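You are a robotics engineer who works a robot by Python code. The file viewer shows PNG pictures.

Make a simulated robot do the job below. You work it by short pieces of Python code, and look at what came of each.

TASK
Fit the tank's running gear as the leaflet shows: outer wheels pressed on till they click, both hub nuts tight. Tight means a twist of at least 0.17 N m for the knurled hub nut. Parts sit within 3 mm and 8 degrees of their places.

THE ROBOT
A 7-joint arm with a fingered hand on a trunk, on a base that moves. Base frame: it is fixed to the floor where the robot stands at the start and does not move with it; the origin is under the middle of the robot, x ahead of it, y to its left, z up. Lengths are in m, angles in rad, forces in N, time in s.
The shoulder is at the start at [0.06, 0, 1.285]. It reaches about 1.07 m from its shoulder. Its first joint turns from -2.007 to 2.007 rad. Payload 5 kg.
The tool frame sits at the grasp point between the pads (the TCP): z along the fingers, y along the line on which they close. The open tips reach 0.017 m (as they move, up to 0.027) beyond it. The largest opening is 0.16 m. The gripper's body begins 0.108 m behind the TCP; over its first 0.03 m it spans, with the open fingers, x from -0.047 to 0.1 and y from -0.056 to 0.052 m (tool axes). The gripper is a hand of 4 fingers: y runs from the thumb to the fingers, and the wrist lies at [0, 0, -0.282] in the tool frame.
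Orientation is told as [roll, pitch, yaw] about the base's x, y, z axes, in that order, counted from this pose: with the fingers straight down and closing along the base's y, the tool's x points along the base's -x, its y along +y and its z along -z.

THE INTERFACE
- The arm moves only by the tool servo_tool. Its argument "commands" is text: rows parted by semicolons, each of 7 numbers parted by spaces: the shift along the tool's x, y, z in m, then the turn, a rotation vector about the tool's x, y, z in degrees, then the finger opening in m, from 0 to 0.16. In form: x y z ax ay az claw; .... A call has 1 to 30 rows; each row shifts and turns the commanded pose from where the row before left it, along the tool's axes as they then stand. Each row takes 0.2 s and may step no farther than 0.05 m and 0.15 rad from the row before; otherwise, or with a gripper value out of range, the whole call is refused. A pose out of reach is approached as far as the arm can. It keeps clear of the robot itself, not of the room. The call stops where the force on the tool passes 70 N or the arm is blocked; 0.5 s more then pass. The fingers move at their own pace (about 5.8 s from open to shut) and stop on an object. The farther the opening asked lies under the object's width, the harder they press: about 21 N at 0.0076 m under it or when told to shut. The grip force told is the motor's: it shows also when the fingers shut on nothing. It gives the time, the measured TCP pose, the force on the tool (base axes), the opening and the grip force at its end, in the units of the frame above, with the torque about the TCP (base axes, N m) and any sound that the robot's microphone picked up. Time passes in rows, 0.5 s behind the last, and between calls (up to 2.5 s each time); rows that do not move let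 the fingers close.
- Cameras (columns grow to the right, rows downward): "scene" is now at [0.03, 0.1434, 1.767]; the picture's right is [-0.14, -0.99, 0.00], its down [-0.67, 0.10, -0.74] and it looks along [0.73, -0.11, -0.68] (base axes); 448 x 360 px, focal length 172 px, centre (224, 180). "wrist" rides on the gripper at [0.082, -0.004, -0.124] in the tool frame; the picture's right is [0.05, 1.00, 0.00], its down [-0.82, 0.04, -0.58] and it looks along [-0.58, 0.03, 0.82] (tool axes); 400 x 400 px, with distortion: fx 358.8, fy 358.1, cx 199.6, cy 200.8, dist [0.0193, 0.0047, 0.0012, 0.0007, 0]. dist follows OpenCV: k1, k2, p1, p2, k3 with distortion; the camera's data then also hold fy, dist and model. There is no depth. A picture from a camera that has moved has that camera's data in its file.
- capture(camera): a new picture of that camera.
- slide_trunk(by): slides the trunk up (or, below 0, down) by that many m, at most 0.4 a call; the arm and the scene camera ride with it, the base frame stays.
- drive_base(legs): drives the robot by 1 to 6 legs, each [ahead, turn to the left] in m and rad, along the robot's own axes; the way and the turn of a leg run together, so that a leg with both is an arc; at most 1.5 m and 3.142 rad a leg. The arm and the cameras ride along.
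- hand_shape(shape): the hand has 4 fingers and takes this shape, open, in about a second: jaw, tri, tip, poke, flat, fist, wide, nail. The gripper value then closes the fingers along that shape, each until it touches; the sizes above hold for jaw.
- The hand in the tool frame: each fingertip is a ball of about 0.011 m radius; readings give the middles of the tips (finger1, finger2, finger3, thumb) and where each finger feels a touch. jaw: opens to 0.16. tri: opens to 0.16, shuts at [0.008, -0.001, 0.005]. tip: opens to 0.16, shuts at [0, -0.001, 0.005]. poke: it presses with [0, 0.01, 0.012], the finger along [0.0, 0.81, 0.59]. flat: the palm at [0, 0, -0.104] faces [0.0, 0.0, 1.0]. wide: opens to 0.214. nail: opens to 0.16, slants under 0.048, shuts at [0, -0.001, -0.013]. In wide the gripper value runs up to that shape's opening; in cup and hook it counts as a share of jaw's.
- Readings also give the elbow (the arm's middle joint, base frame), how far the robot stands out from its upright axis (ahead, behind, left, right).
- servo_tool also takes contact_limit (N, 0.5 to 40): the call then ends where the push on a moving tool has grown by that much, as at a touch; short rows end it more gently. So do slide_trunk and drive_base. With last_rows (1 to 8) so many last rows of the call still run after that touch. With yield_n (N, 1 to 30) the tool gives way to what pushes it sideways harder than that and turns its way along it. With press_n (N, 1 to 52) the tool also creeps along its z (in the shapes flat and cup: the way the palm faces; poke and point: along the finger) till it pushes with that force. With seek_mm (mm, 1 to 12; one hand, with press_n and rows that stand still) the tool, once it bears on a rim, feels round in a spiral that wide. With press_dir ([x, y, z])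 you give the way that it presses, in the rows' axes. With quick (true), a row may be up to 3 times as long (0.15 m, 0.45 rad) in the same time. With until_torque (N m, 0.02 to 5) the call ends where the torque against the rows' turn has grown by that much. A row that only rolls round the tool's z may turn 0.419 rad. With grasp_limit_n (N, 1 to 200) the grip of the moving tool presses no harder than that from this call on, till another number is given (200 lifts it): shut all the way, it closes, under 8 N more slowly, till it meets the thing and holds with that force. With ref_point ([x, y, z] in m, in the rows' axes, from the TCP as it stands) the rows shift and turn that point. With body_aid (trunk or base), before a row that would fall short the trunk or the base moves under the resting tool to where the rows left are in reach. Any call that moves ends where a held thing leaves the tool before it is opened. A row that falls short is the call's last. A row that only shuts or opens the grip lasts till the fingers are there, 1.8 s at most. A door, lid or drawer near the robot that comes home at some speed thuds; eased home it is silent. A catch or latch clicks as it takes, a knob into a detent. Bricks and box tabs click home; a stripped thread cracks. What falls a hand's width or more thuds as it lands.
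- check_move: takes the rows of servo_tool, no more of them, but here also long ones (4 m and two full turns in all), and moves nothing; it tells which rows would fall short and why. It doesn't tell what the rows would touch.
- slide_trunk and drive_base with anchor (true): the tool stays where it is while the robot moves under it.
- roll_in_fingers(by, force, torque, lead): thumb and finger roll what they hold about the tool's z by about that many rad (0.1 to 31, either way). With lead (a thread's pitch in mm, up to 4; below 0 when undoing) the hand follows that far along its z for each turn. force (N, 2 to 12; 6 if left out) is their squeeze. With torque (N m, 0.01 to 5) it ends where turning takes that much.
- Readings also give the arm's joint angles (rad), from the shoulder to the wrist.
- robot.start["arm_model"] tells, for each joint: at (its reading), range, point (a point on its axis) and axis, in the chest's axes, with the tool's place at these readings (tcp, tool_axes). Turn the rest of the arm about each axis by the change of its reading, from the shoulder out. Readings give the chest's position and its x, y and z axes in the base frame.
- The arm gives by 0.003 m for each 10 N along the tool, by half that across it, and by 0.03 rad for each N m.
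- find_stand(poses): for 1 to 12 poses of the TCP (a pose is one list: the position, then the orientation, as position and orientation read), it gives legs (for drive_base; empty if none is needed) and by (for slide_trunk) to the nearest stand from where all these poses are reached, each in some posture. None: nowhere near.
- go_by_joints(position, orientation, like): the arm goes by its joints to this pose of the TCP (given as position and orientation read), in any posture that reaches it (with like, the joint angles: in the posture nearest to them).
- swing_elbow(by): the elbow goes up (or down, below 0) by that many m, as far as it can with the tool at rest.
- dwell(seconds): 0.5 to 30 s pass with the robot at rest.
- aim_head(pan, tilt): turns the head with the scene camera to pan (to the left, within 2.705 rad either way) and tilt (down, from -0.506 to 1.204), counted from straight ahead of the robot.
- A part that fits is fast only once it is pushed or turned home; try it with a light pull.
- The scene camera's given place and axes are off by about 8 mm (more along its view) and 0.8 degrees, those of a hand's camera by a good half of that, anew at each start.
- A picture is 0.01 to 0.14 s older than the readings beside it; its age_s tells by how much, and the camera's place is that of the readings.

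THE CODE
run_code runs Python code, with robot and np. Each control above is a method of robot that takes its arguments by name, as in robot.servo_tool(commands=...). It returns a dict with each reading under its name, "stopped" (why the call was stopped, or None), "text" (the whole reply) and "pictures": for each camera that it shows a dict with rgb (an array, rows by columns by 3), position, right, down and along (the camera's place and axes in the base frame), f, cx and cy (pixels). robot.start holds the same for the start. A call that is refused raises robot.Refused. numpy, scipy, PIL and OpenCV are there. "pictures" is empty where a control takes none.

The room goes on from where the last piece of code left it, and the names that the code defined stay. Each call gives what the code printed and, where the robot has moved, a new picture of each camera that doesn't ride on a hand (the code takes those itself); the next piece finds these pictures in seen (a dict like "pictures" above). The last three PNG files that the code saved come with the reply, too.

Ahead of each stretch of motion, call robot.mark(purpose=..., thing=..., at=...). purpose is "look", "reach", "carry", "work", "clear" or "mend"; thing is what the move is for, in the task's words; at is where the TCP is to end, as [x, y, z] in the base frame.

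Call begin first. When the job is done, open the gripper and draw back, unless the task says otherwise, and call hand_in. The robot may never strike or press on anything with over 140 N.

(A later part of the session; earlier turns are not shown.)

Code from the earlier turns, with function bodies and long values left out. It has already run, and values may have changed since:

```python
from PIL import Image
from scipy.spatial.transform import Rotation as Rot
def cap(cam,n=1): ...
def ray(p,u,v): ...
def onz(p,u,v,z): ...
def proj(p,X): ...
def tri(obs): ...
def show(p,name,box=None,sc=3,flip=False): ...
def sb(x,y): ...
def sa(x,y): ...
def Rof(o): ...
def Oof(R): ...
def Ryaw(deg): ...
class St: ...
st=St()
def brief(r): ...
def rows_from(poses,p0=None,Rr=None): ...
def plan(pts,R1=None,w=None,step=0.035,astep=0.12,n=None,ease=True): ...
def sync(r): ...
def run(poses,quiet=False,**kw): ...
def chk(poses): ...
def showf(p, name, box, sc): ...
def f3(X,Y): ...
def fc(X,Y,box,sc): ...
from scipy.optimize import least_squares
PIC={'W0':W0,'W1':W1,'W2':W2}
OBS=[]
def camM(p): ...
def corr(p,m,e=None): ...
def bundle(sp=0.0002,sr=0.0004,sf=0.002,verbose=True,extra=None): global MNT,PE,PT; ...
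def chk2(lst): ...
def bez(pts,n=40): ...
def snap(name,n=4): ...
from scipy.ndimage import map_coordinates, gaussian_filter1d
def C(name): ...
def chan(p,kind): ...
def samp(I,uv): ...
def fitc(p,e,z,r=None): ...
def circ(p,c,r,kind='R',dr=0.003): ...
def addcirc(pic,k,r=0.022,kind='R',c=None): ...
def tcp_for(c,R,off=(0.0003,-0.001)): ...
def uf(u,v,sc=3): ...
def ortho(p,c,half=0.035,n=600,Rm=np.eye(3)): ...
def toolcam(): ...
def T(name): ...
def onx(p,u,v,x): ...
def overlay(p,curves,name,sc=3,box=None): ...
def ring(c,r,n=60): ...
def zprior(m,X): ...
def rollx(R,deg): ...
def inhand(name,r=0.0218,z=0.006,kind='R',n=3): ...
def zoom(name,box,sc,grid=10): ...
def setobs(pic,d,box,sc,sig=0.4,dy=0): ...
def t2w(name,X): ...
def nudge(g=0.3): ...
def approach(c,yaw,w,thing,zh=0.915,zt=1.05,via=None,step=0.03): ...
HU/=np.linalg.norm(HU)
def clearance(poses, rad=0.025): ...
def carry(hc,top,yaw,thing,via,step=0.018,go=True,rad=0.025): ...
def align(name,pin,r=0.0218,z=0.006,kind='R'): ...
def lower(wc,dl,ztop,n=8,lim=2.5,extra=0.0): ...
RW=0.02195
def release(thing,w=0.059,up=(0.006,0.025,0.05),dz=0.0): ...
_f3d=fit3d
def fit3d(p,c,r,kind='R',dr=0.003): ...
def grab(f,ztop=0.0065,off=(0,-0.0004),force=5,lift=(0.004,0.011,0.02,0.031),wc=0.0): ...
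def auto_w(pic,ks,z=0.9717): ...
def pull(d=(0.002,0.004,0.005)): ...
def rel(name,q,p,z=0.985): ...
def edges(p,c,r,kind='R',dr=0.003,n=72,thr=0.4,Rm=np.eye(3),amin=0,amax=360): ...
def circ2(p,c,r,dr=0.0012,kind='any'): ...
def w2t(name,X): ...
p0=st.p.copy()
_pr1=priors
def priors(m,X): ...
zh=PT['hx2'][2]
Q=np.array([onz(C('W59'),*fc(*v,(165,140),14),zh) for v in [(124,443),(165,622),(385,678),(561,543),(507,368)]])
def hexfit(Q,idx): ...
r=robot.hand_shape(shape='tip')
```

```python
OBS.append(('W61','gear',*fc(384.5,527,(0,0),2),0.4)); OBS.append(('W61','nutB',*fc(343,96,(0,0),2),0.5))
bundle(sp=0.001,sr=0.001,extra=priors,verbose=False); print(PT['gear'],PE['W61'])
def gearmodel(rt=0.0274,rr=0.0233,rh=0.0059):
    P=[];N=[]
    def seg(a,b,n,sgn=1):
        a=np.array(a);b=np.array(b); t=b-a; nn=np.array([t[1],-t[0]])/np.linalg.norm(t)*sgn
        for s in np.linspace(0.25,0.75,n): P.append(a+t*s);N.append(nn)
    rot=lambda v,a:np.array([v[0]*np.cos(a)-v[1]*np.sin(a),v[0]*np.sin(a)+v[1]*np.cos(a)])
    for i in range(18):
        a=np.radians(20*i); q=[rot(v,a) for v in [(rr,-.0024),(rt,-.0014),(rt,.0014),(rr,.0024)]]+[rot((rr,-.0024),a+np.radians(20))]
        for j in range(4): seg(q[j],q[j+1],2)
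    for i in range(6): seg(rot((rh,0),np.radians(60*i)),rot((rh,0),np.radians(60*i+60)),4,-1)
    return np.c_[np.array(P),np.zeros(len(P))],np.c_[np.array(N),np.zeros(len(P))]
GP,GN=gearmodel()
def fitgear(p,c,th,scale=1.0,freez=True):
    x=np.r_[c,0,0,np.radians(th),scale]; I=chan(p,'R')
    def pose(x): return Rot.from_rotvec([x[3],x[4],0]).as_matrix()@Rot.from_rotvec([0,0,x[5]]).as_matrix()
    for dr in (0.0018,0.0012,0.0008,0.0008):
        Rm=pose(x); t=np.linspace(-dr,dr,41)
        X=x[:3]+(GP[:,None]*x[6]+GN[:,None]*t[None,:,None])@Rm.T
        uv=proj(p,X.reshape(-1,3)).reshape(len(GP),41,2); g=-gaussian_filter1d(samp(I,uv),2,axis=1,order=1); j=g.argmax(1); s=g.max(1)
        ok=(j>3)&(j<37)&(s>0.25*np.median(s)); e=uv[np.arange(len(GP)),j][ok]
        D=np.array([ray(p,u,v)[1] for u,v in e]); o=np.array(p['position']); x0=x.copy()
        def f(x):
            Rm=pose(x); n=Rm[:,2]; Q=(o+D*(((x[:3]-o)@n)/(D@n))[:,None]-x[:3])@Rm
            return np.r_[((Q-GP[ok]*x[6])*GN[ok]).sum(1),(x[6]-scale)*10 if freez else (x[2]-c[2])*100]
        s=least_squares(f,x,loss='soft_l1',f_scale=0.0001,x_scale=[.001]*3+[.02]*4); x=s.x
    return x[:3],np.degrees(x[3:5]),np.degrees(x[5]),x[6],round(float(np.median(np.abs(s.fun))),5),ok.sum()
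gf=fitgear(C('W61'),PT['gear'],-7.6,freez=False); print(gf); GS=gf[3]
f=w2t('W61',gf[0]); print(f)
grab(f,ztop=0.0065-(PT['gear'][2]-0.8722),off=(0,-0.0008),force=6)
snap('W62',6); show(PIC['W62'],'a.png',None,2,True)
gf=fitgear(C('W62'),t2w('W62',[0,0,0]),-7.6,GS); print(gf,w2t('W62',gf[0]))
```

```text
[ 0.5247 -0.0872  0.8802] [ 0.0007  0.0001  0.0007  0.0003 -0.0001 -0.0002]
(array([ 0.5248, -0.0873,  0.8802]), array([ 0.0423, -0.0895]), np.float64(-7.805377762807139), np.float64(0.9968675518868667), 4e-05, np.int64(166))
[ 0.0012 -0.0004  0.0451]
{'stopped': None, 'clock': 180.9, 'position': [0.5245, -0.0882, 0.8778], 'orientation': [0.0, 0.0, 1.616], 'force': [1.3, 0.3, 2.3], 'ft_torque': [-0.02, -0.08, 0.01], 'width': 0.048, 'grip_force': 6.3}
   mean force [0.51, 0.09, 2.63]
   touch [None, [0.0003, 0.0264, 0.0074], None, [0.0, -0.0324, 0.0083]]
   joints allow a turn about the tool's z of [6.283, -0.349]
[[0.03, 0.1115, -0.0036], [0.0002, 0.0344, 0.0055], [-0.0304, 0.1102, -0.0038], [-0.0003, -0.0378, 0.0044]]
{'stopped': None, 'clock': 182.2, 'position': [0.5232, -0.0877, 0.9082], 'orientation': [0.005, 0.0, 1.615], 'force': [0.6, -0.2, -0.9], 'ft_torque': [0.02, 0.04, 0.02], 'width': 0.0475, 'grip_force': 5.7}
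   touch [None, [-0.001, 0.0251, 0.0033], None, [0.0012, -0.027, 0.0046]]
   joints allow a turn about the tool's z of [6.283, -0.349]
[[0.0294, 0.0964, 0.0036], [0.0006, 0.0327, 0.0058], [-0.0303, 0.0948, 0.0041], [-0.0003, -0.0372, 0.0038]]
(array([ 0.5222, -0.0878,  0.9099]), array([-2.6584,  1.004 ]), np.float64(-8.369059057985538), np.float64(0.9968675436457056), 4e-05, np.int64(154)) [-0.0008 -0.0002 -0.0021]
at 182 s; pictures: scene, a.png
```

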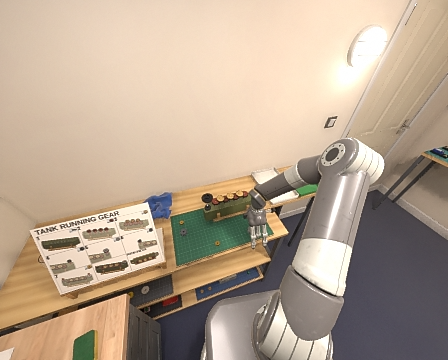

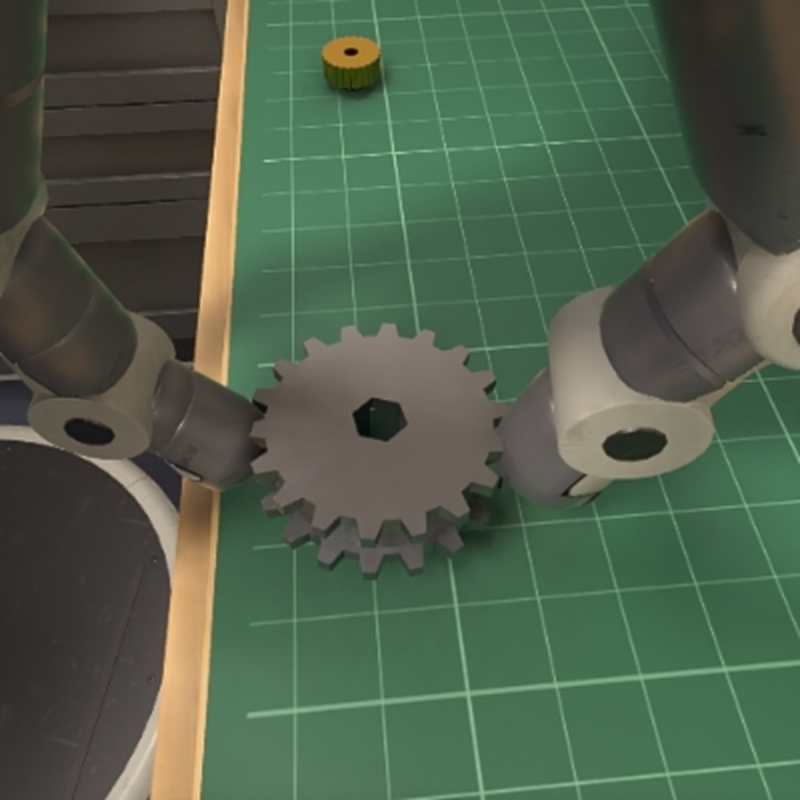

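```python
def gearR(gf): return Rot.from_rotvec(np.radians([*gf[1],0])).as_matrix()@Rot.from_rotvec([0,0,np.radians(gf[2])]).as_matrix()
def Rtool(name): return camM(C(name))@camM(T(name)).T
Rtg=Rtool('W62').T@gearR(gf); hg=w2t('W62',gf[0])
Rdes=Rot.from_euler('z',-19.8,degrees=True).as_matrix()
Rg=Rdes@Rtg.T; print(np.degrees(Oof(Rg)))
HX=np.array([0.6685,0.1483,0.9942])
tg=HX+[0,0,0.023]-Rg@hg
ps=plan(bez([[0.525,-0.07,1.0],[0.56,0.06,1.06],tg+[0,0,0.045],tg+[0,0,0.03],tg]),Rg,step=0.018,astep=0.06)
print(len(ps),clearance(ps,0.028))
robot.mark(purpose='carry',thing='drive sprocket',at=[float(tg[0]),float(tg[1]),0.982])
r=run(ps); nudge(); print(r['fingertips'])
snap('W63',8); show(PIC['W63'],'a.png',None,3,True)
gf=fitgear(C('W63'),t2w('W63',hg),-20,GS); print(gf,w2t('W63',gf[0]))
```

```text
[-0.849  -2.7213 81.2199]
20 [70 68 65 61 58 70 68 60 49 47 51 37 35 38 32 32 31 26 15  1]
{'stopped': None, 'clock': 186.6, 'position': [0.6661, 0.1469, 1.0143], 'orientation': [-0.019, -0.044, 1.421], 'force': [-1.1, 0.6, -1.8], 'ft_torque': [-0.01, -0.03, -0.01], 'width': 0.0475, 'grip_force': 5.4}
   touch [None, [-0.0004, 0.0257, 0.0029], None, [0.0008, -0.027, 0.0038]]
   joints allow a turn about the tool's z of [6.283, -0.349]
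[[0.0301, 0.0943, 0.0054], [0.0006, 0.0327, 0.0058], [-0.0303, 0.0948, 0.0041], [-0.0003, -0.0372, 0.0038]]
(array([0.667 , 0.1478, 1.0166]), array([-0.7391, -0.0202]), np.float64(-19.798171917045288), np.float64(0.9968675417033156), 4e-05, np.int64(150)) [-0.0008 -0.0002 -0.0022]
at 187 s; pictures: scene, a.png
```

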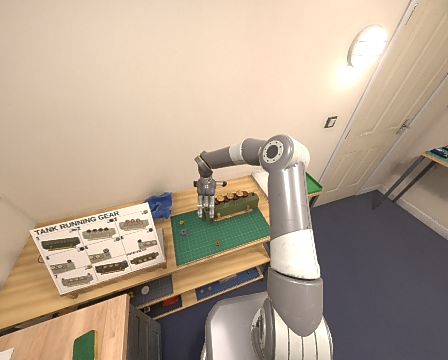

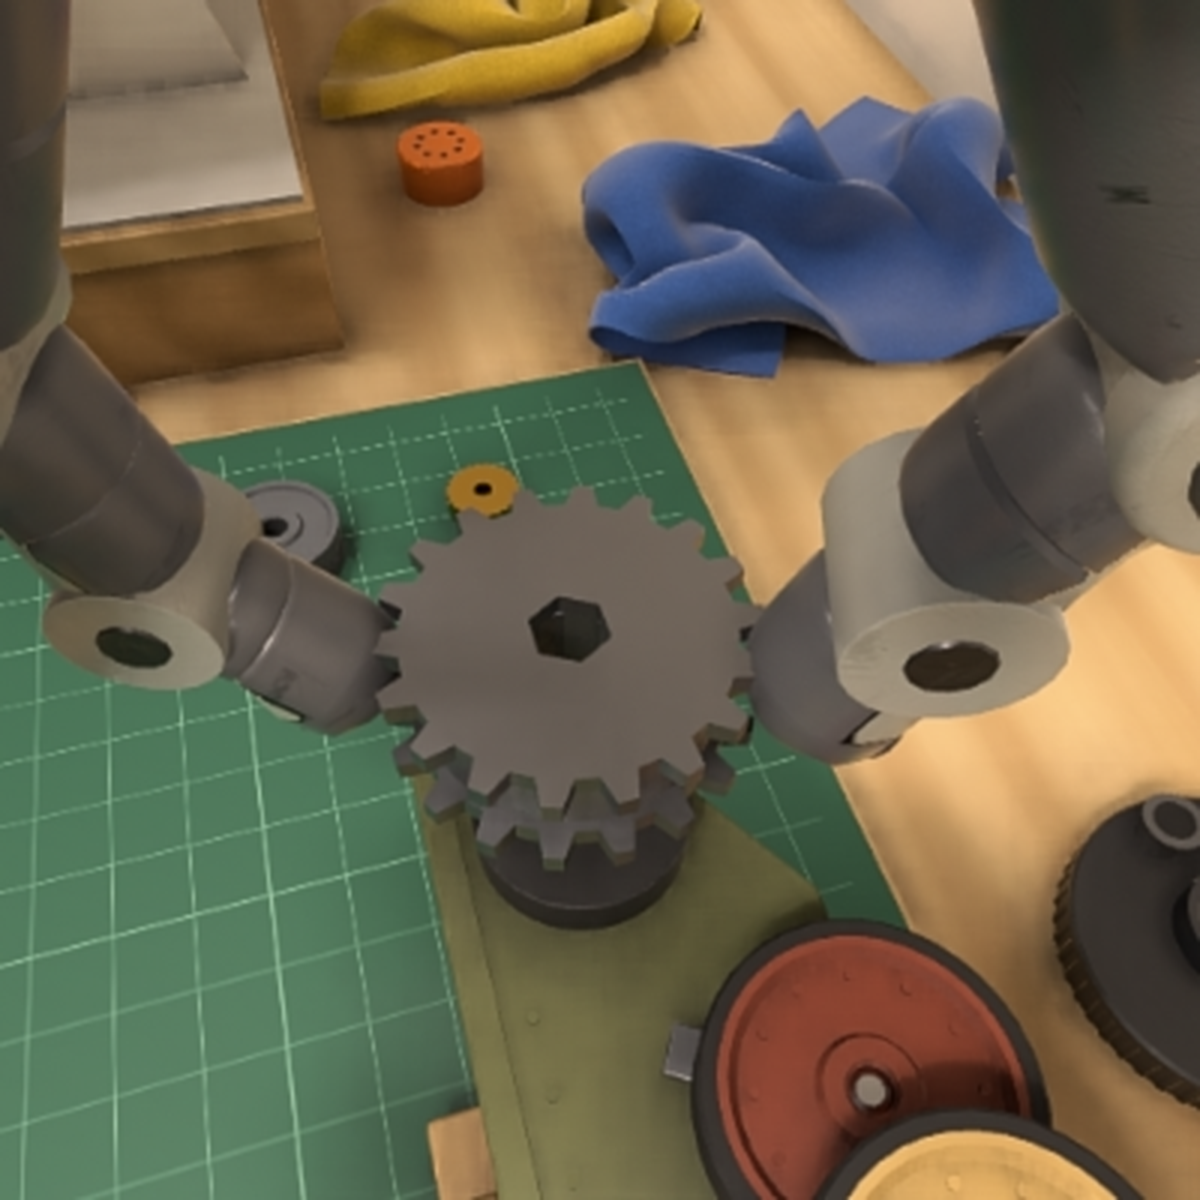

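```python
setobs('W63',dict(a1a=(677,1023),a1b=(664,1072),p1=(871,1090),matBL=(639,361),nutA=(483,489)),(0,0),3,0.5)
bundle(sp=0.001,sr=0.001,extra=priors,verbose=False); print(PE['W63'],PT['hexT'])
gf=fitgear(C('W63'),t2w('W63',hg),-20,GS); print(gf)
HX=PT['hexT']+[0,0.0003,0]
dR=Rdes@gearR(gf).T; R1=dR@st.R; hg=w2t('W63',gf[0])
dl=HX-gf[0]; print(dl,np.degrees(Rot.from_matrix(dR).as_rotvec()))
pc=st.p+st.R@hg   # gear top in commanded terms
drop=gf[0][2]-(0.9655+0.018)
ps=[(pc+[dl[0],dl[1],-d]-R1@hg,R1,0.0) for d in np.r_[0.001,0.005,0.009,0.012,0.014,0.0155,0.017,0.0185,0.020,np.linspace(0.0225,drop,5)]]
r=run(ps,contact_limit=3)
snap('W64',6); show(PIC['W64'],'a.png',None,3,True)
gf=fitgear(C('W64'),t2w('W64',hg),-20,GS); print(gf,w2t('W64',gf[0]))
```

```text
[-0.0007  0.0006 -0.0003 -0.0002  0.0003  0.0005] [0.6686 0.1477 0.9943]
(array([0.6662, 0.1484, 1.0162]), array([-0.7377, -0.0057]), np.float64(-19.785855763556075), np.float64(0.9968675416757303), 4e-05, np.int64(150))
[ 0.0024 -0.0005 -0.022 ] [ 0.7377  0.0056 -0.0141]
{'stopped': "stopped in row 14: the force on the tool changed by as much as was asked; the commanded pose now lies on the row's line, as far along as the tool got", 'clock': 190.1, 'position': [0.6696, 0.1468, 0.9824], 'orientation': [-0.02, -0.058, 1.42], 'force': [-0.6, -2.3, -0.5], 'ft_torque': [-0.01, -0.01, 0.02], 'width': 0.0472, 'grip_force': 6.0}
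   touch [None, [-0.001, 0.0259, 0.0038], None, [0.0017, -0.0255, 0.0034]]
   joints allow a turn about the tool's z of [6.283, -0.524]
   stopped in row 14 the force on the tool changed by as much as was asked; the commanded pose now lies on the row's line, as far along as the tool got
(array([0.668 , 0.147 , 0.9869]), array([0.2977, 0.6297]), np.float64(-19.860052105554928), np.float64(0.9968675432451019), 4e-05, np.int64(156)) [-0.0002  0.0004 -0.0034]
at 190 s; pictures: scene, a.png
```

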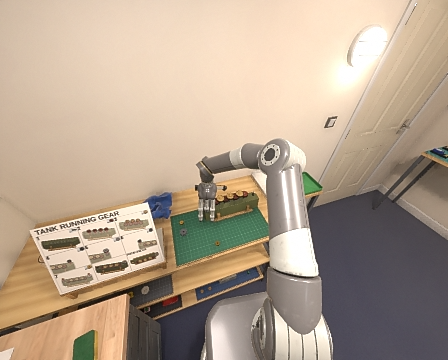

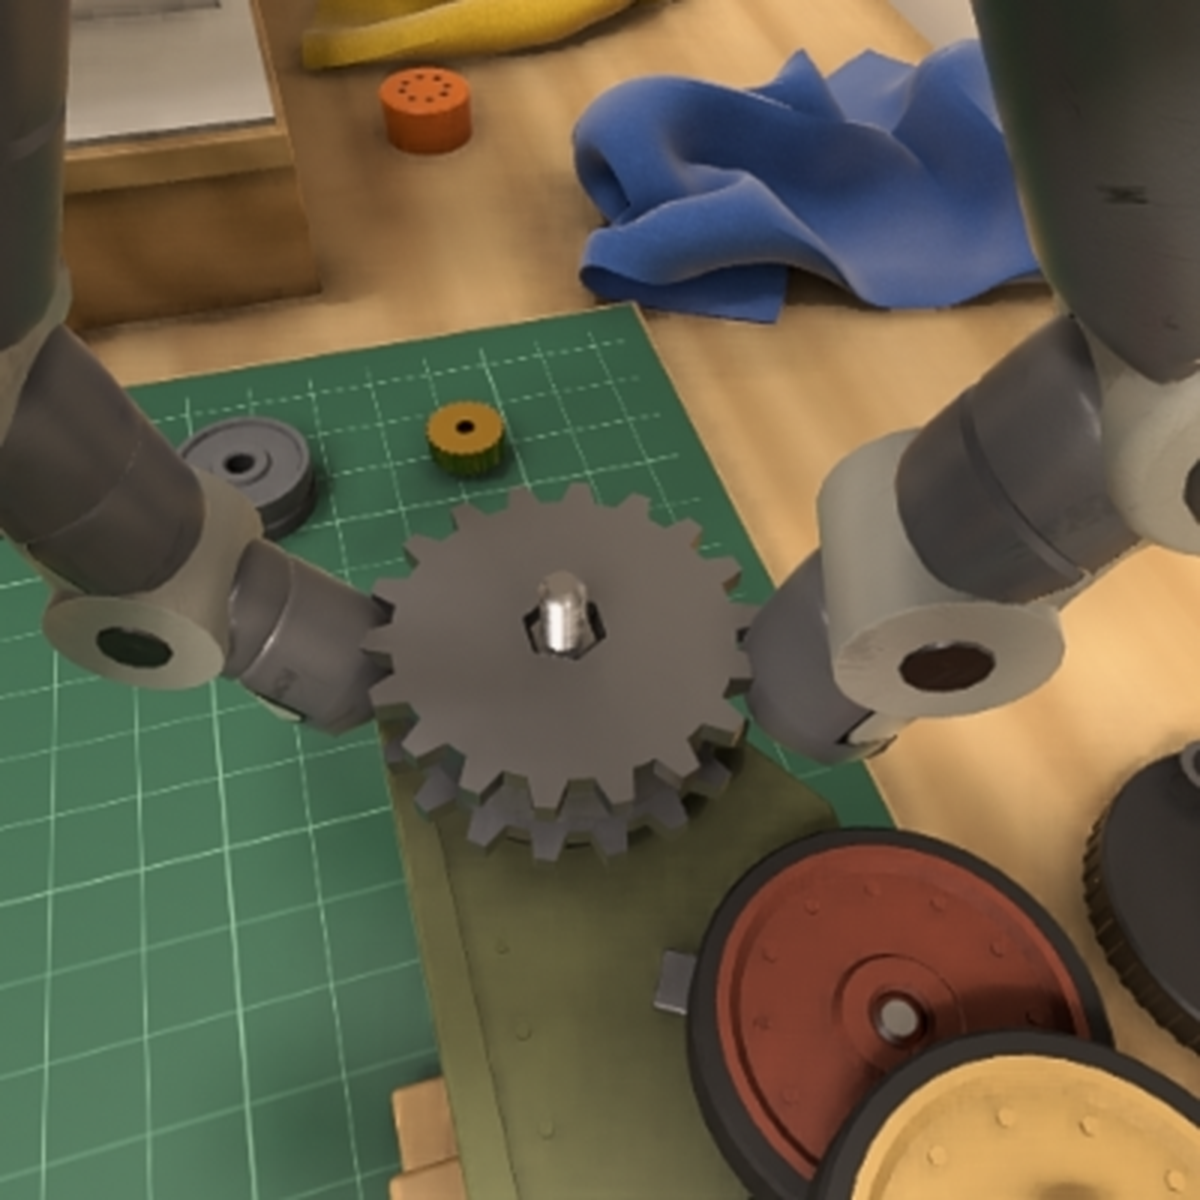

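```python
p0=st.p+[-0.0002,-0.0006,0]
r=run([(p0-[0,0,0.001],st.R,0.0)]+[(p0-[0,0,0.002],st.R,0.0)]*5,press_n=4)
snap('W65',6); show(PIC['W65'],'a.png',None,3,True)
gf=fitgear(C('W65'),t2w('W65',hg),-20,GS); print(gf,w2t('W65',gf[0]), fit3d(C('W65'),PT['w1'],RW))
```

```text
{'stopped': None, 'clock': 191.5, 'position': [0.6685, 0.1472, 0.9812], 'orientation': [-0.017, -0.057, 1.42], 'force': [-0.7, -1.0, 3.0], 'ft_torque': [0.02, 0.03, 0.03], 'width': 0.0472, 'grip_force': 6.4}
   mean force [-1.14, -0.58, 2.48]
   touch [None, [-0.0002, 0.0261, 0.0069], None, [0.0002, -0.026, 0.0004]]
   joints allow a turn about the tool's z of [6.283, -0.524]
(array([0.6691, 0.1468, 0.9864]), array([ 0.0145, -0.3215]), np.float64(-20.22723021822292), np.float64(0.9968675389390116), 5e-05, np.int64(159)) [-0.0002  0.0002 -0.0053] (array([0.7049, 0.0961, 0.972 ]), array([-0.0135,  0.0819]), 3e-05, 85)
at 192 s; pictures: scene, a.png
```

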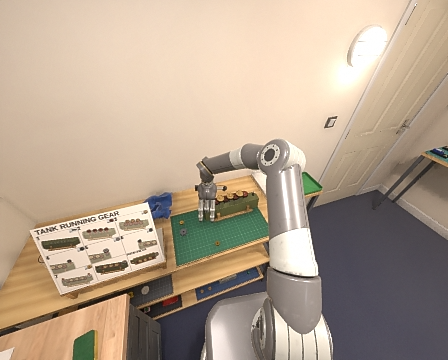

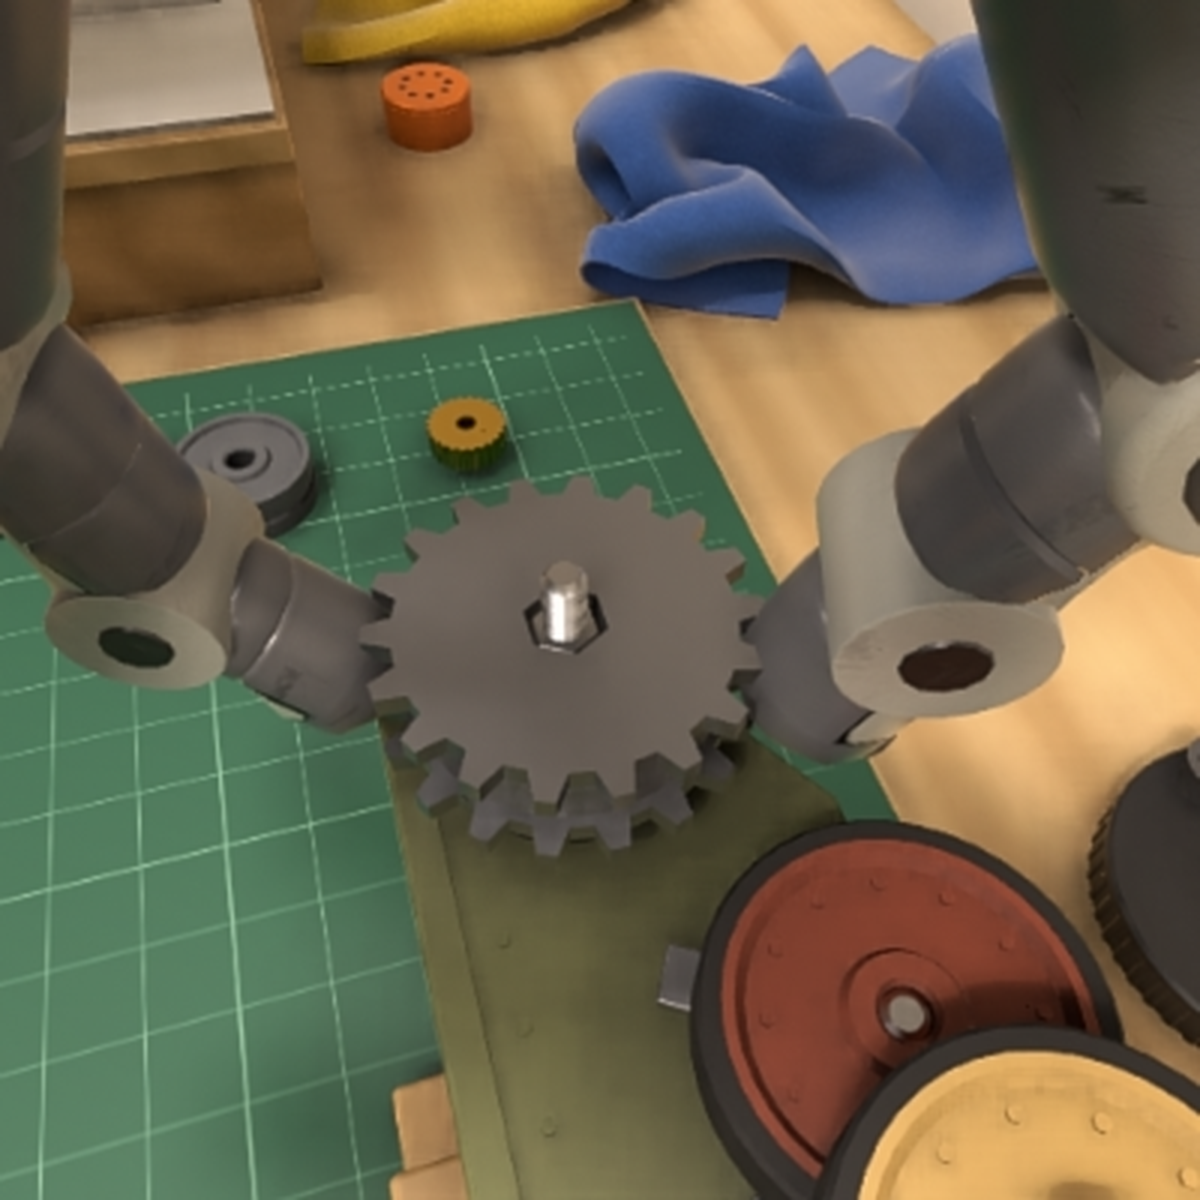

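```python
st.p[2]=r['position'][2]-0.001
release('drive sprocket',w=0.066,up=(0.008,0.03,0.055))
snap('W66',6); show(PIC['W66'],'a.png',None,2,True)
print(fitgear(C('W66'),np.r_[HX[:2],0.986],-20,GS), fit3d(C('W66'),PT['w1'],RW))
for k in ('W20','W59','W5'): print(circ2(C(k),PT['idler'],0.021,0.002))
approach(PT['idler'],92,0.052,'idler wheel',zh=0.92,via=[[0.60,0.23,1.05],[0.585,0.298,1.01]],step=0.025)
snap('W67',6); show(PIC['W67'],'b.png',None,3,True)
```

```text
{'stopped': None, 'clock': 193.6, 'position': [0.6704, 0.1462, 1.0358], 'orientation': [-0.014, -0.057, 1.422], 'force': [-0.2, -0.3, -0.7], 'ft_torque': [0.01, 0.05, -0.01], 'width': 0.0656, 'grip_force': 0.1}
   joints allow a turn about the tool's z of [6.283, -0.349]
(array([0.6701, 0.1473, 0.9864]), array([0.547 , 0.1553]), np.float64(-20.158883910931987), np.float64(0.9968675364417041), 8e-05, np.int64(157)) (array([0.7059, 0.0967, 0.9716]), array([0.1325, 0.1897]), 3e-05, 71)
(array([0.584 , 0.2982, 0.8775]), np.float64(0.02105039341680909), np.float64(0.000242581579942093), 63)
(array([0.5855, 0.2982, 0.8775]), np.float64(0.01999507910011058), np.float64(8.77822957198824e-05), 54)
(array([0.5855, 0.2987, 0.8775]), np.float64(0.02009219206027471), np.float64(9.594723026988897e-05), 59)
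{'stopped': None, 'clock': 196.1, 'position': [0.5843, 0.2984, 0.9201], 'orientation': [0.005, -0.002, 1.604], 'force': [-0.7, 0.2, 0.1], 'ft_torque': [-0.01, 0.02, 0.04], 'width': 0.0517, 'grip_force': 0.1}
   joints allow a turn about the tool's z of [6.283, -0.698]
at 196 s; pictures: scene, a.png, b.png
```

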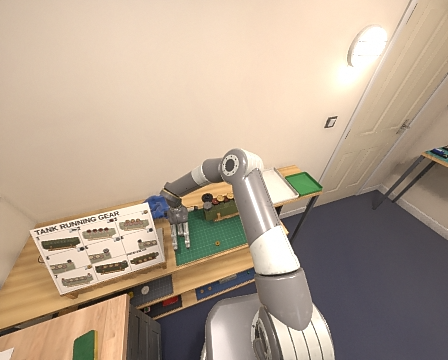

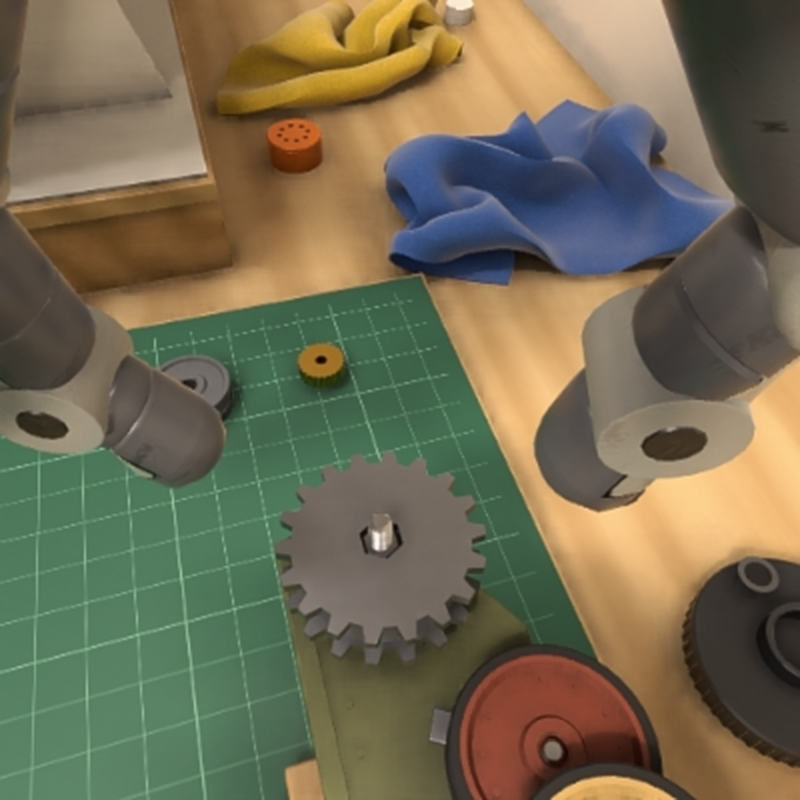

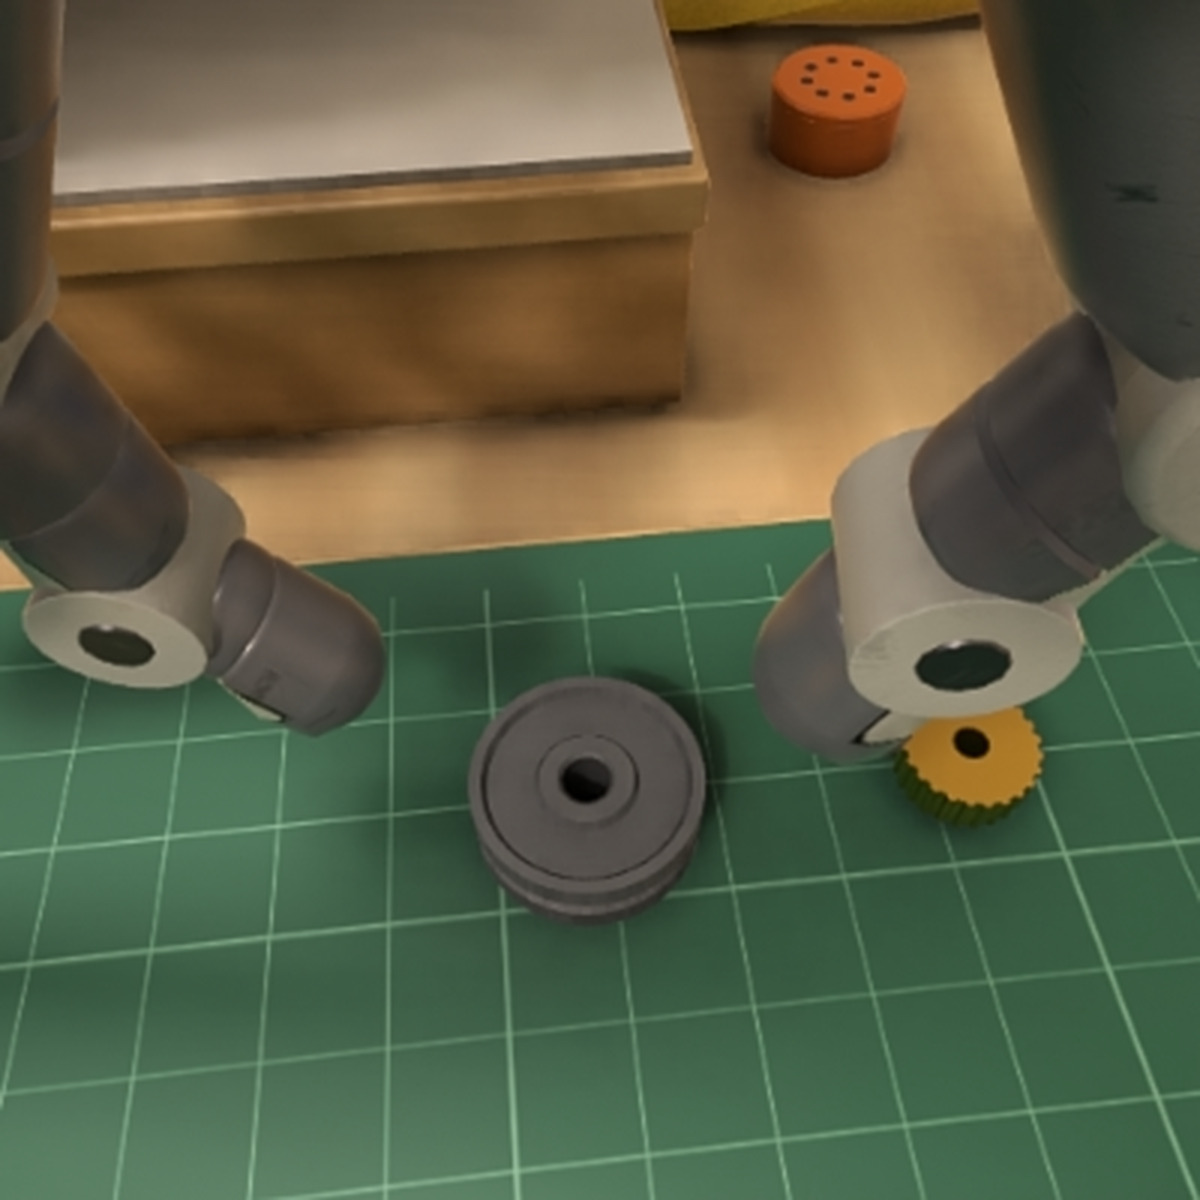

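```python
setobs('W67',dict(idler=(586,779),nutA=(971,742)),(0,0),3,0.4)
bundle(sp=0.001,sr=0.001,extra=priors,verbose=False); print(PE['W67'],PT['idler'],PT['nutA'])
print(circ2(C('W67'),PT['idler'],0.0205,0.001),circ2(C('W67'),PT['idler'],0.0046,0.001))
f=w2t('W67',PT['idler']); print(f)
zi=0.0065-(PT['idler'][2]-0.8722)
grab(f,ztop=zi,off=(0,-0.0008),force=6)
snap('W68',6); show(PIC['W68'],'a.png',None,3,True)
hi=circ2(T('W68'),[0,0,zi],0.0046,0.002); print(hi,circ2(T('W68'),hi[0],0.0205,0.001))
```

```text
[-0.0006  0.0003 -0.0004  0.      0.0002  0.    ] [0.5853 0.2981 0.8776] [0.6515 0.311  0.8751]
(array([0.5854, 0.2983, 0.8776]), np.float64(0.020062287208440055), np.float64(4.616257822241676e-05), 72) (array([0.5854, 0.2978, 0.8776]), np.float64(0.004223935241985186), np.float64(6.118914448247992e-05), 72)
[ 0.0003 -0.0019  0.0418]
{'stopped': None, 'clock': 199.8, 'position': [0.5857, 0.2994, 0.8781], 'orientation': [0.001, -0.002, 1.603], 'force': [1.9, -0.7, 2.1], 'ft_torque': [0.0, -0.1, 0.0], 'width': 0.0358, 'grip_force': 6.0}
   mean force [0.0, 0.1, 2.56]
   touch [None, [-0.0005, 0.0202, 0.0075], None, [0.0018, -0.0236, 0.0086]]
   joints allow a turn about the tool's z of [6.283, -0.698]
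[[0.0302, 0.1098, -0.0026], [-0.0006, 0.0283, 0.0067], [-0.0302, 0.1068, -0.0013], [-0.0001, -0.0304, 0.0036]]
{'stopped': None, 'clock': 201.1, 'position': [0.585, 0.2983, 0.909], 'orientation': [0.003, -0.003, 1.603], 'force': [0.0, 0.3, -0.5], 'ft_torque': [0.01, -0.02, -0.01], 'width': 0.0358, 'grip_force': 5.7}
   touch [None, [-0.0009, 0.0207, 0.0056], None, [0.0008, -0.0199, 0.004]]
   joints allow a turn about the tool's z of [6.283, -0.698]
[[0.0301, 0.0959, 0.0041], [-0.0006, 0.0283, 0.0067], [-0.0299, 0.1027, 0.002], [-0.0001, -0.0304, 0.0036]]
(array([0.0011, 0.0003, 0.0011]), np.float64(0.0042217489438602165), np.float64(5.0071673301404704e-05), 72) (array([0.0005, 0.0004, 0.0011]), np.float64(0.019938087754421043), np.float64(6.502144636461038e-05), 66)
at 201 s; pictures: scene, a.png
```

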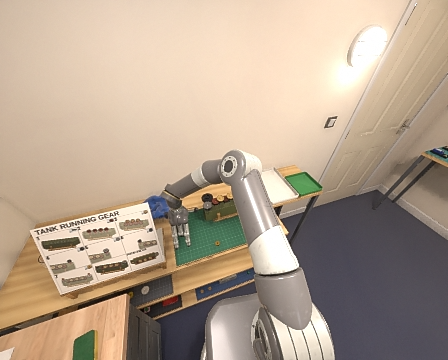

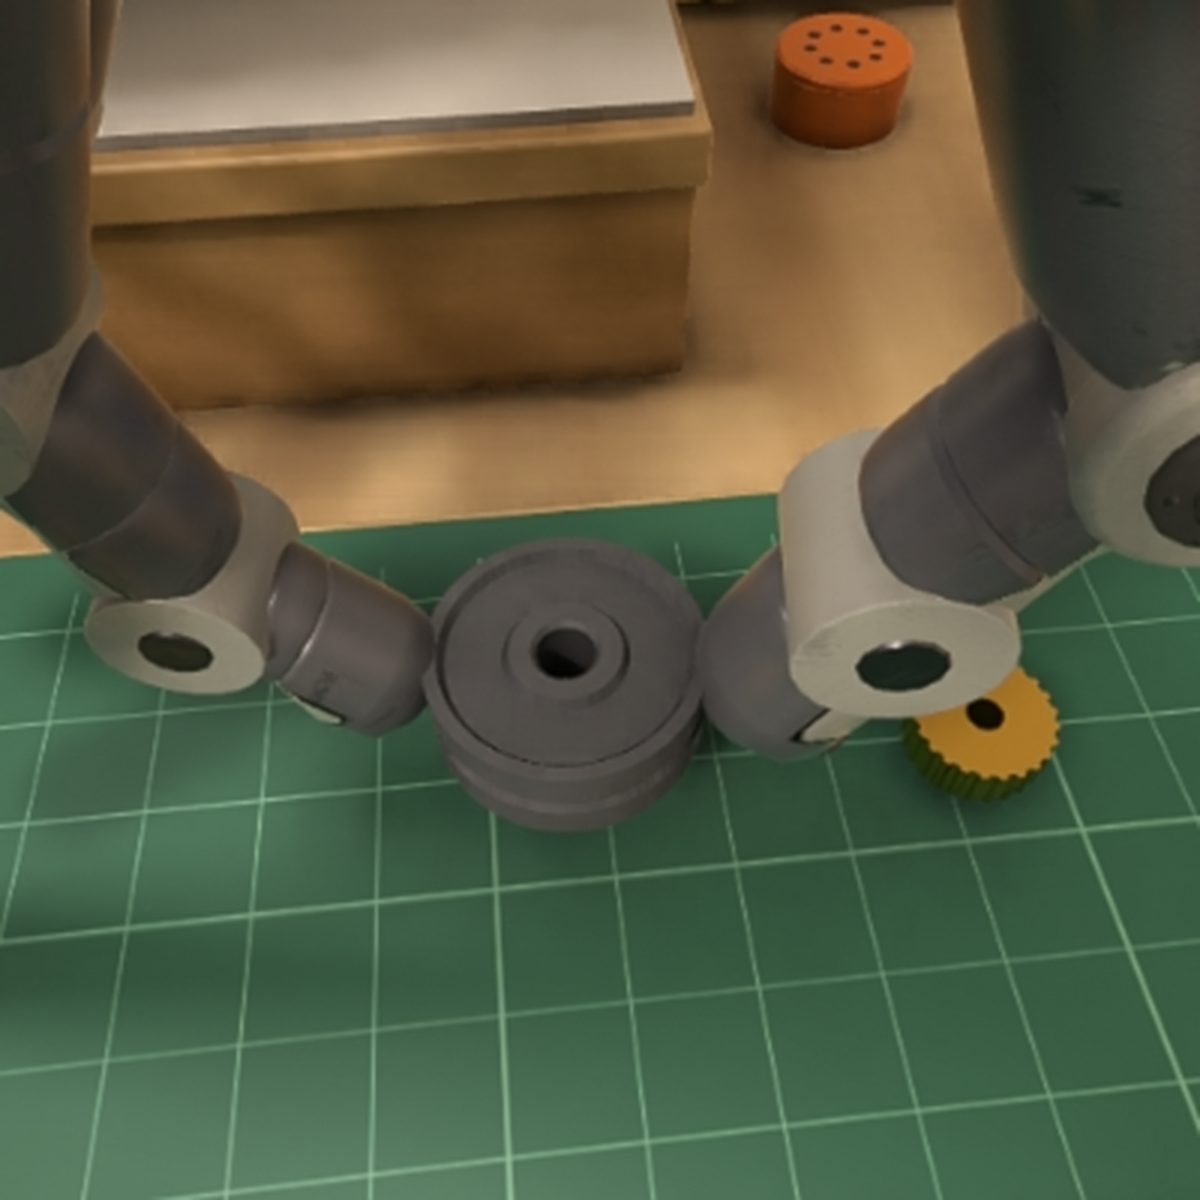

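```python
hi=_f3d(T('W68'),[0.0005,0.0004,0.0011],0.02005,'any',0.001); print(hi)
carry(hi[0],PT['idT']+[0,0,0.022],66,'idler wheel',[[0.56,0.29,1.0],[0.54,0.12,1.07],[0.64,-0.06,1.05]],step=0.024,rad=0.02)
snap('W69',8); show(PIC['W69'],'a.png',None,3,True)
hi=_f3d(T('W69'),hi[0],0.02005,'any',0.001); print(hi,t2w('W69',hi[0])-PT['idT'])
```

```text
(array([0.0001, 0.0005, 0.0017]), array([0.4809, 0.0963]), 4e-05, 111)
24 [112 104  92  77  69  54  36  37  37  37  40  35  39  43  46  48  50  50
  43  42  40  33  19   1]
{'stopped': None, 'clock': 206.4, 'position': [0.7315, -0.1408, 1.0142], 'orientation': [-0.002, 0.0, 1.154], 'force': [0.5, -0.4, 0.0], 'ft_torque': [-0.02, 0.0, 0.04], 'width': 0.0358, 'grip_force': 6.2}
   touch [None, [-0.0014, 0.0201, 0.0062], None, [0.0006, -0.0205, 0.0042]]
   joints allow a turn about the tool's z of [6.283, 0.0]
(array([0.0001, 0.0005, 0.0018]), array([0.383 , 0.0186]), 3e-05, 101) [-0.0003  0.0007  0.0199]
at 206 s; pictures: scene, a.png
```

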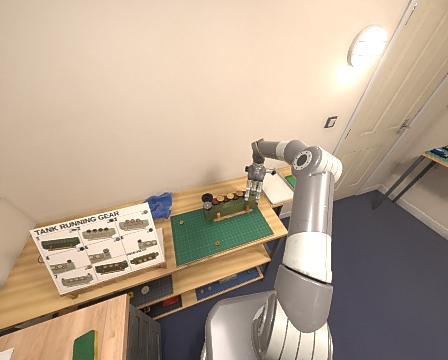

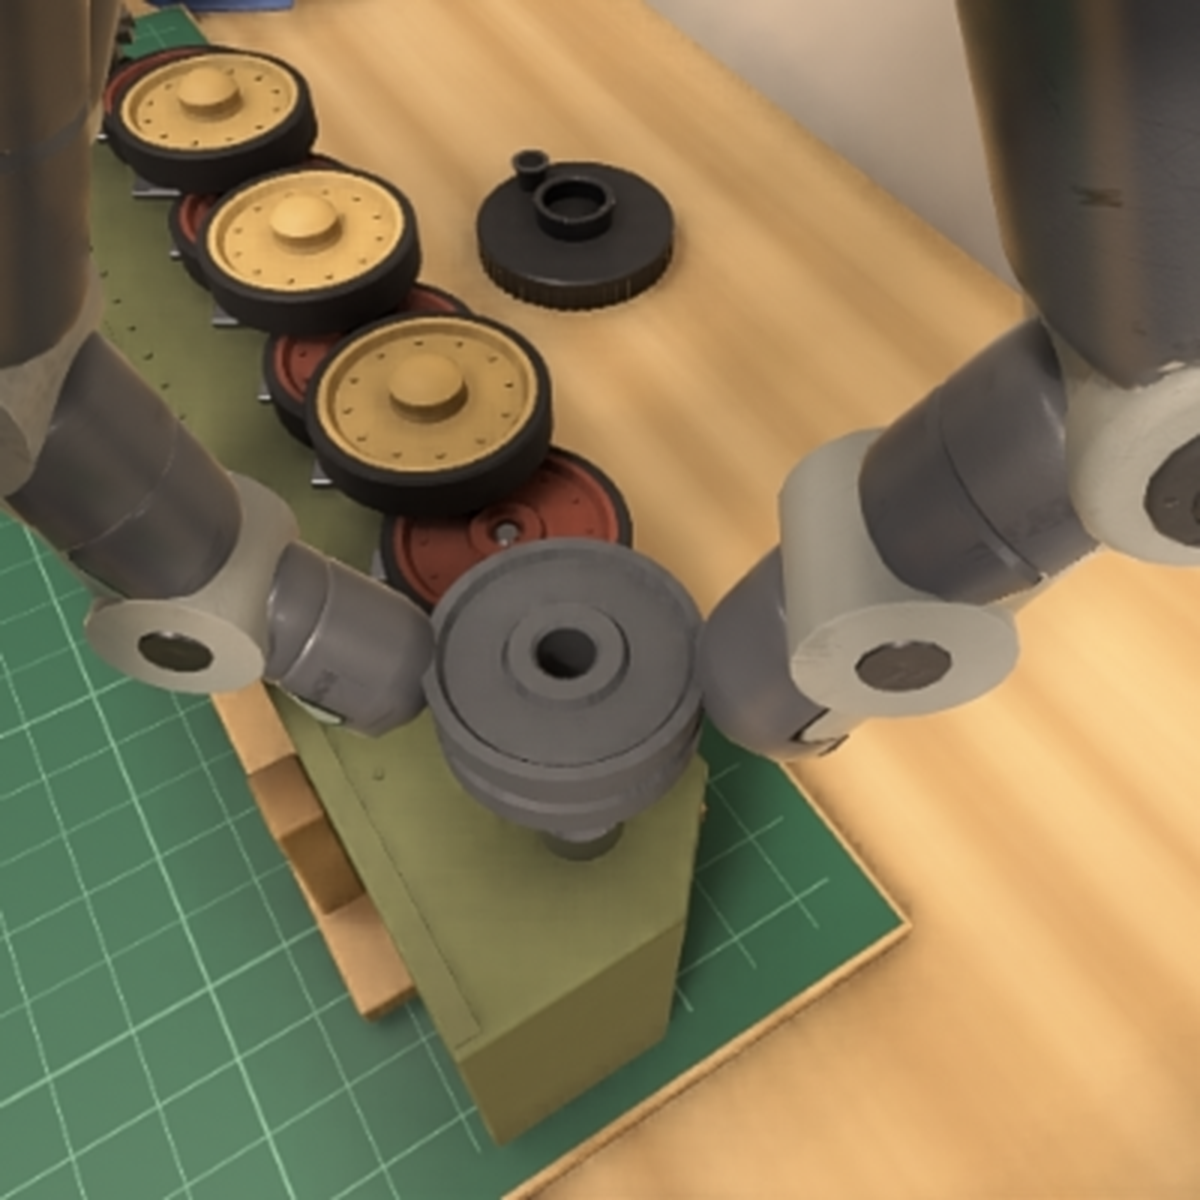

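```python
setobs('W32',dict(cBR=(1279,800)),(90,240),7,0.5)
setobs('W69',dict(cBR=(709,765),cFR=(457,1060),a2b=(132,194),a4b=(213,322),a6b=(311,485),a5b=(259,399),p4=(507,533),matBL=(187,6)),(0,0),3,0.6)
for k in '123': addcirc('W69','u'+k,c=np.r_[PT['q'+k][:2],0.9845])
OBS.append(('W1','u3',*proj(C('W1'),np.r_[PT['q3'][:2],0.9845]),30)); OBS.append(('W1','u2',*proj(C('W1'),np.r_[PT['q2'][:2],0.9845]),30)); OBS.append(('W1','u1',*proj(C('W1'),np.r_[PT['q1'][:2],0.9845]),30))
_pr2=priors
def priors(m,X):
    return np.concatenate([_pr2(m,X)]+[np.r_[(X['u'+k]-X['q'+k])[:2],X['u'+k][2]-X['w1'][2]-0.0127]/0.00015 for k in '123'])
bundle(sp=0.001,sr=0.001,extra=priors,verbose=False); print(PE['W69'],PT['idT'],PT['idC'],PT['cBR'],PT['cFR'])
hi=_f3d(T('W69'),hi[0],0.02005,'any',0.001); wc=t2w('W69',hi[0]); dl=PT['idT']-wc; print(hi,dl)
r=lower(wc,dl,PT['idC'][2]+0.0165,n=13,lim=3)
snap('W70',6); show(PIC['W70'],'a.png',None,3,True); print(_f3d(T('W70'),hi[0],0.02005,'any',0.001))
```

```text
W69 u1 [0.7102 0.0647 0.9845] 0.022 9e-05 72
W69 u2 [0.721  0.0038 0.9845] 0.022 6e-05 72
W69 u3 [ 0.7319 -0.0571  0.9845] 0.0219 6e-05 72
[-0.0001  0.0003  0.0004  0.0006  0.0003  0.0008] [ 0.7311 -0.1425  0.9912] [ 0.7311 -0.1426  0.9654] [ 0.7579 -0.1402  0.9535] [ 0.6986 -0.1734  0.9556]
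(array([0.0002, 0.0005, 0.0018]), array([0.3745, 0.0078]), 4e-05, 101) [ 0.0006 -0.0012 -0.0204]
seat z 0.9850951829978338
{'stopped': None, 'clock': 209.3, 'position': [0.7315, -0.1417, 0.9862], 'orientation': [-0.004, 0.0, 1.154], 'force': [-0.1, 0.1, -0.6], 'ft_torque': [0.02, 0.05, -0.02], 'width': 0.0358, 'grip_force': 6.0}
   touch [None, [-0.0019, 0.0199, 0.0057], None, [0.0017, -0.0205, 0.0046]]
   joints allow a turn about the tool's z of [6.283, 0.0]
(array([0.0003, 0.0005, 0.0015]), array([ 0.2599, -0.0164]), 3e-05, 99)
at 209 s; pictures: scene, a.png
```

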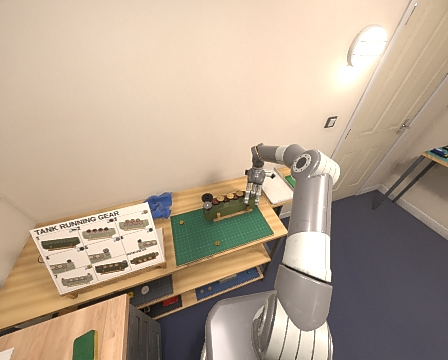

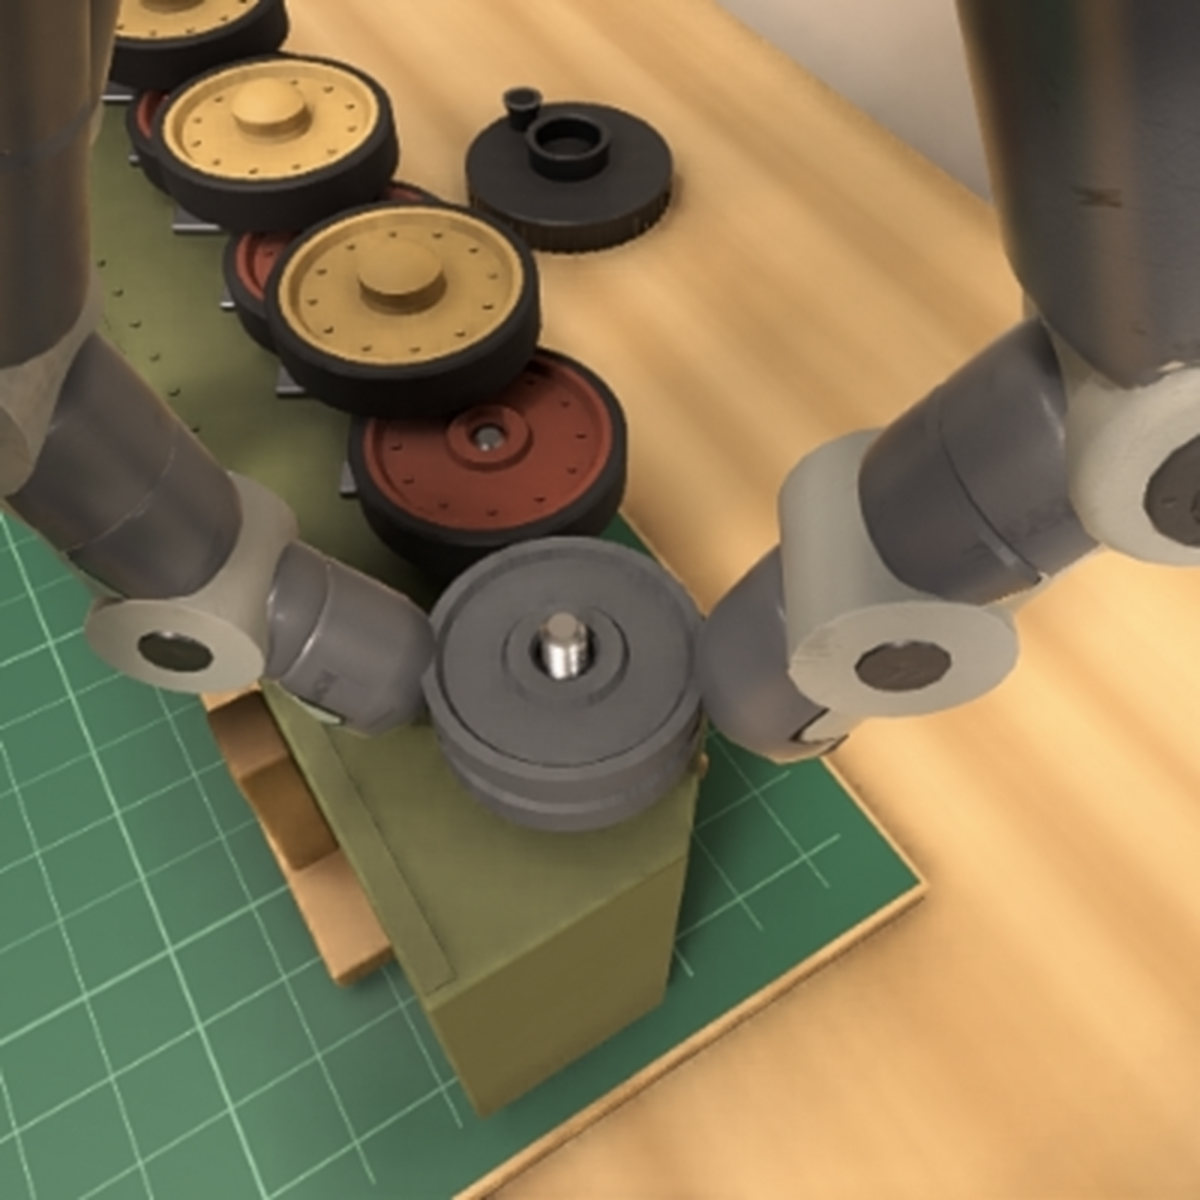

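```python
p0=st.p.copy()
r=run([(p0-[0,0,z],st.R,0.0) for z in (0.001,0.002,0.003)],contact_limit=2.5)
release('idler wheel',w=0.052,up=(0.008,0.03,0.055))
snap('W71',6); show(PIC['W71'],'a.png',None,2,True)
print(_f3d(C('W71'),circ2(C('W71'),np.r_[PT['idT'][:2],0.982],0.02005,0.002)[0],0.02005,'any',0.001),fit3d(C('W71'),PT['u3'],RW),PT['u3'])
robot.mark(purpose='reach',thing='hub nut',at=[0.651,0.311,0.86])
r=robot.hand_shape(shape='nail'); st.last=r
approach(PT['nutA'],88,0.036,'hub nut',zh=0.915,via=[[0.66,0.0,1.07],[0.645,0.32,1.09],[0.651,0.311,1.02]],step=0.026)
print(st.last['fingertips'])
snap('W72',6); show(PIC['W72'],'b.png',None,3,True)
```

```text
{'stopped': None, 'clock': 210.3, 'position': [0.7313, -0.1435, 0.9833], 'orientation': [-0.004, 0.0, 1.154], 'force': [-0.8, 0.3, 1.0], 'ft_torque': [0.01, 0.02, 0.01], 'width': 0.0358, 'grip_force': 5.8}
   touch [None, [-0.0008, 0.0196, 0.0061], None, [0.0023, -0.02, 0.0039]]
   joints allow a turn about the tool's z of [6.283, 0.0]
{'stopped': None, 'clock': 212.4, 'position': [0.7313, -0.1418, 1.0399], 'orientation': [-0.005, 0.0, 1.154], 'force': [0.0, -0.2, 1.0], 'ft_torque': [0.01, 0.01, 0.0], 'width': 0.0517, 'grip_force': 0.0}
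   joints allow a turn about the tool's z of [6.283, 0.0]
(array([ 0.7326, -0.1421,  0.9819]), array([ 0.1194, -0.0283]), 3e-05, 106) (array([ 0.7327, -0.0558,  0.9849]), array([ 0.0623, -0.0614]), 4e-05, 120) [ 0.7317 -0.0564  0.9847]
{'stopped': None, 'clock': 218.2, 'position': [0.6515, 0.3107, 0.9159], 'orientation': [0.008, 0.001, 1.531], 'force': [-0.3, -0.4, -0.2], 'ft_torque': [0.06, 0.0, 0.0], 'width': 0.0358, 'grip_force': 0.0}
   joints allow a turn about the tool's z of [6.283, -0.524]
[[0.0297, 0.123, -0.013], [0.0004, 0.0278, -0.0119], [-0.0301, 0.1243, -0.0146], [0.0002, -0.0319, -0.0143]]
at 218 s; pictures: scene, a.png, b.png
```

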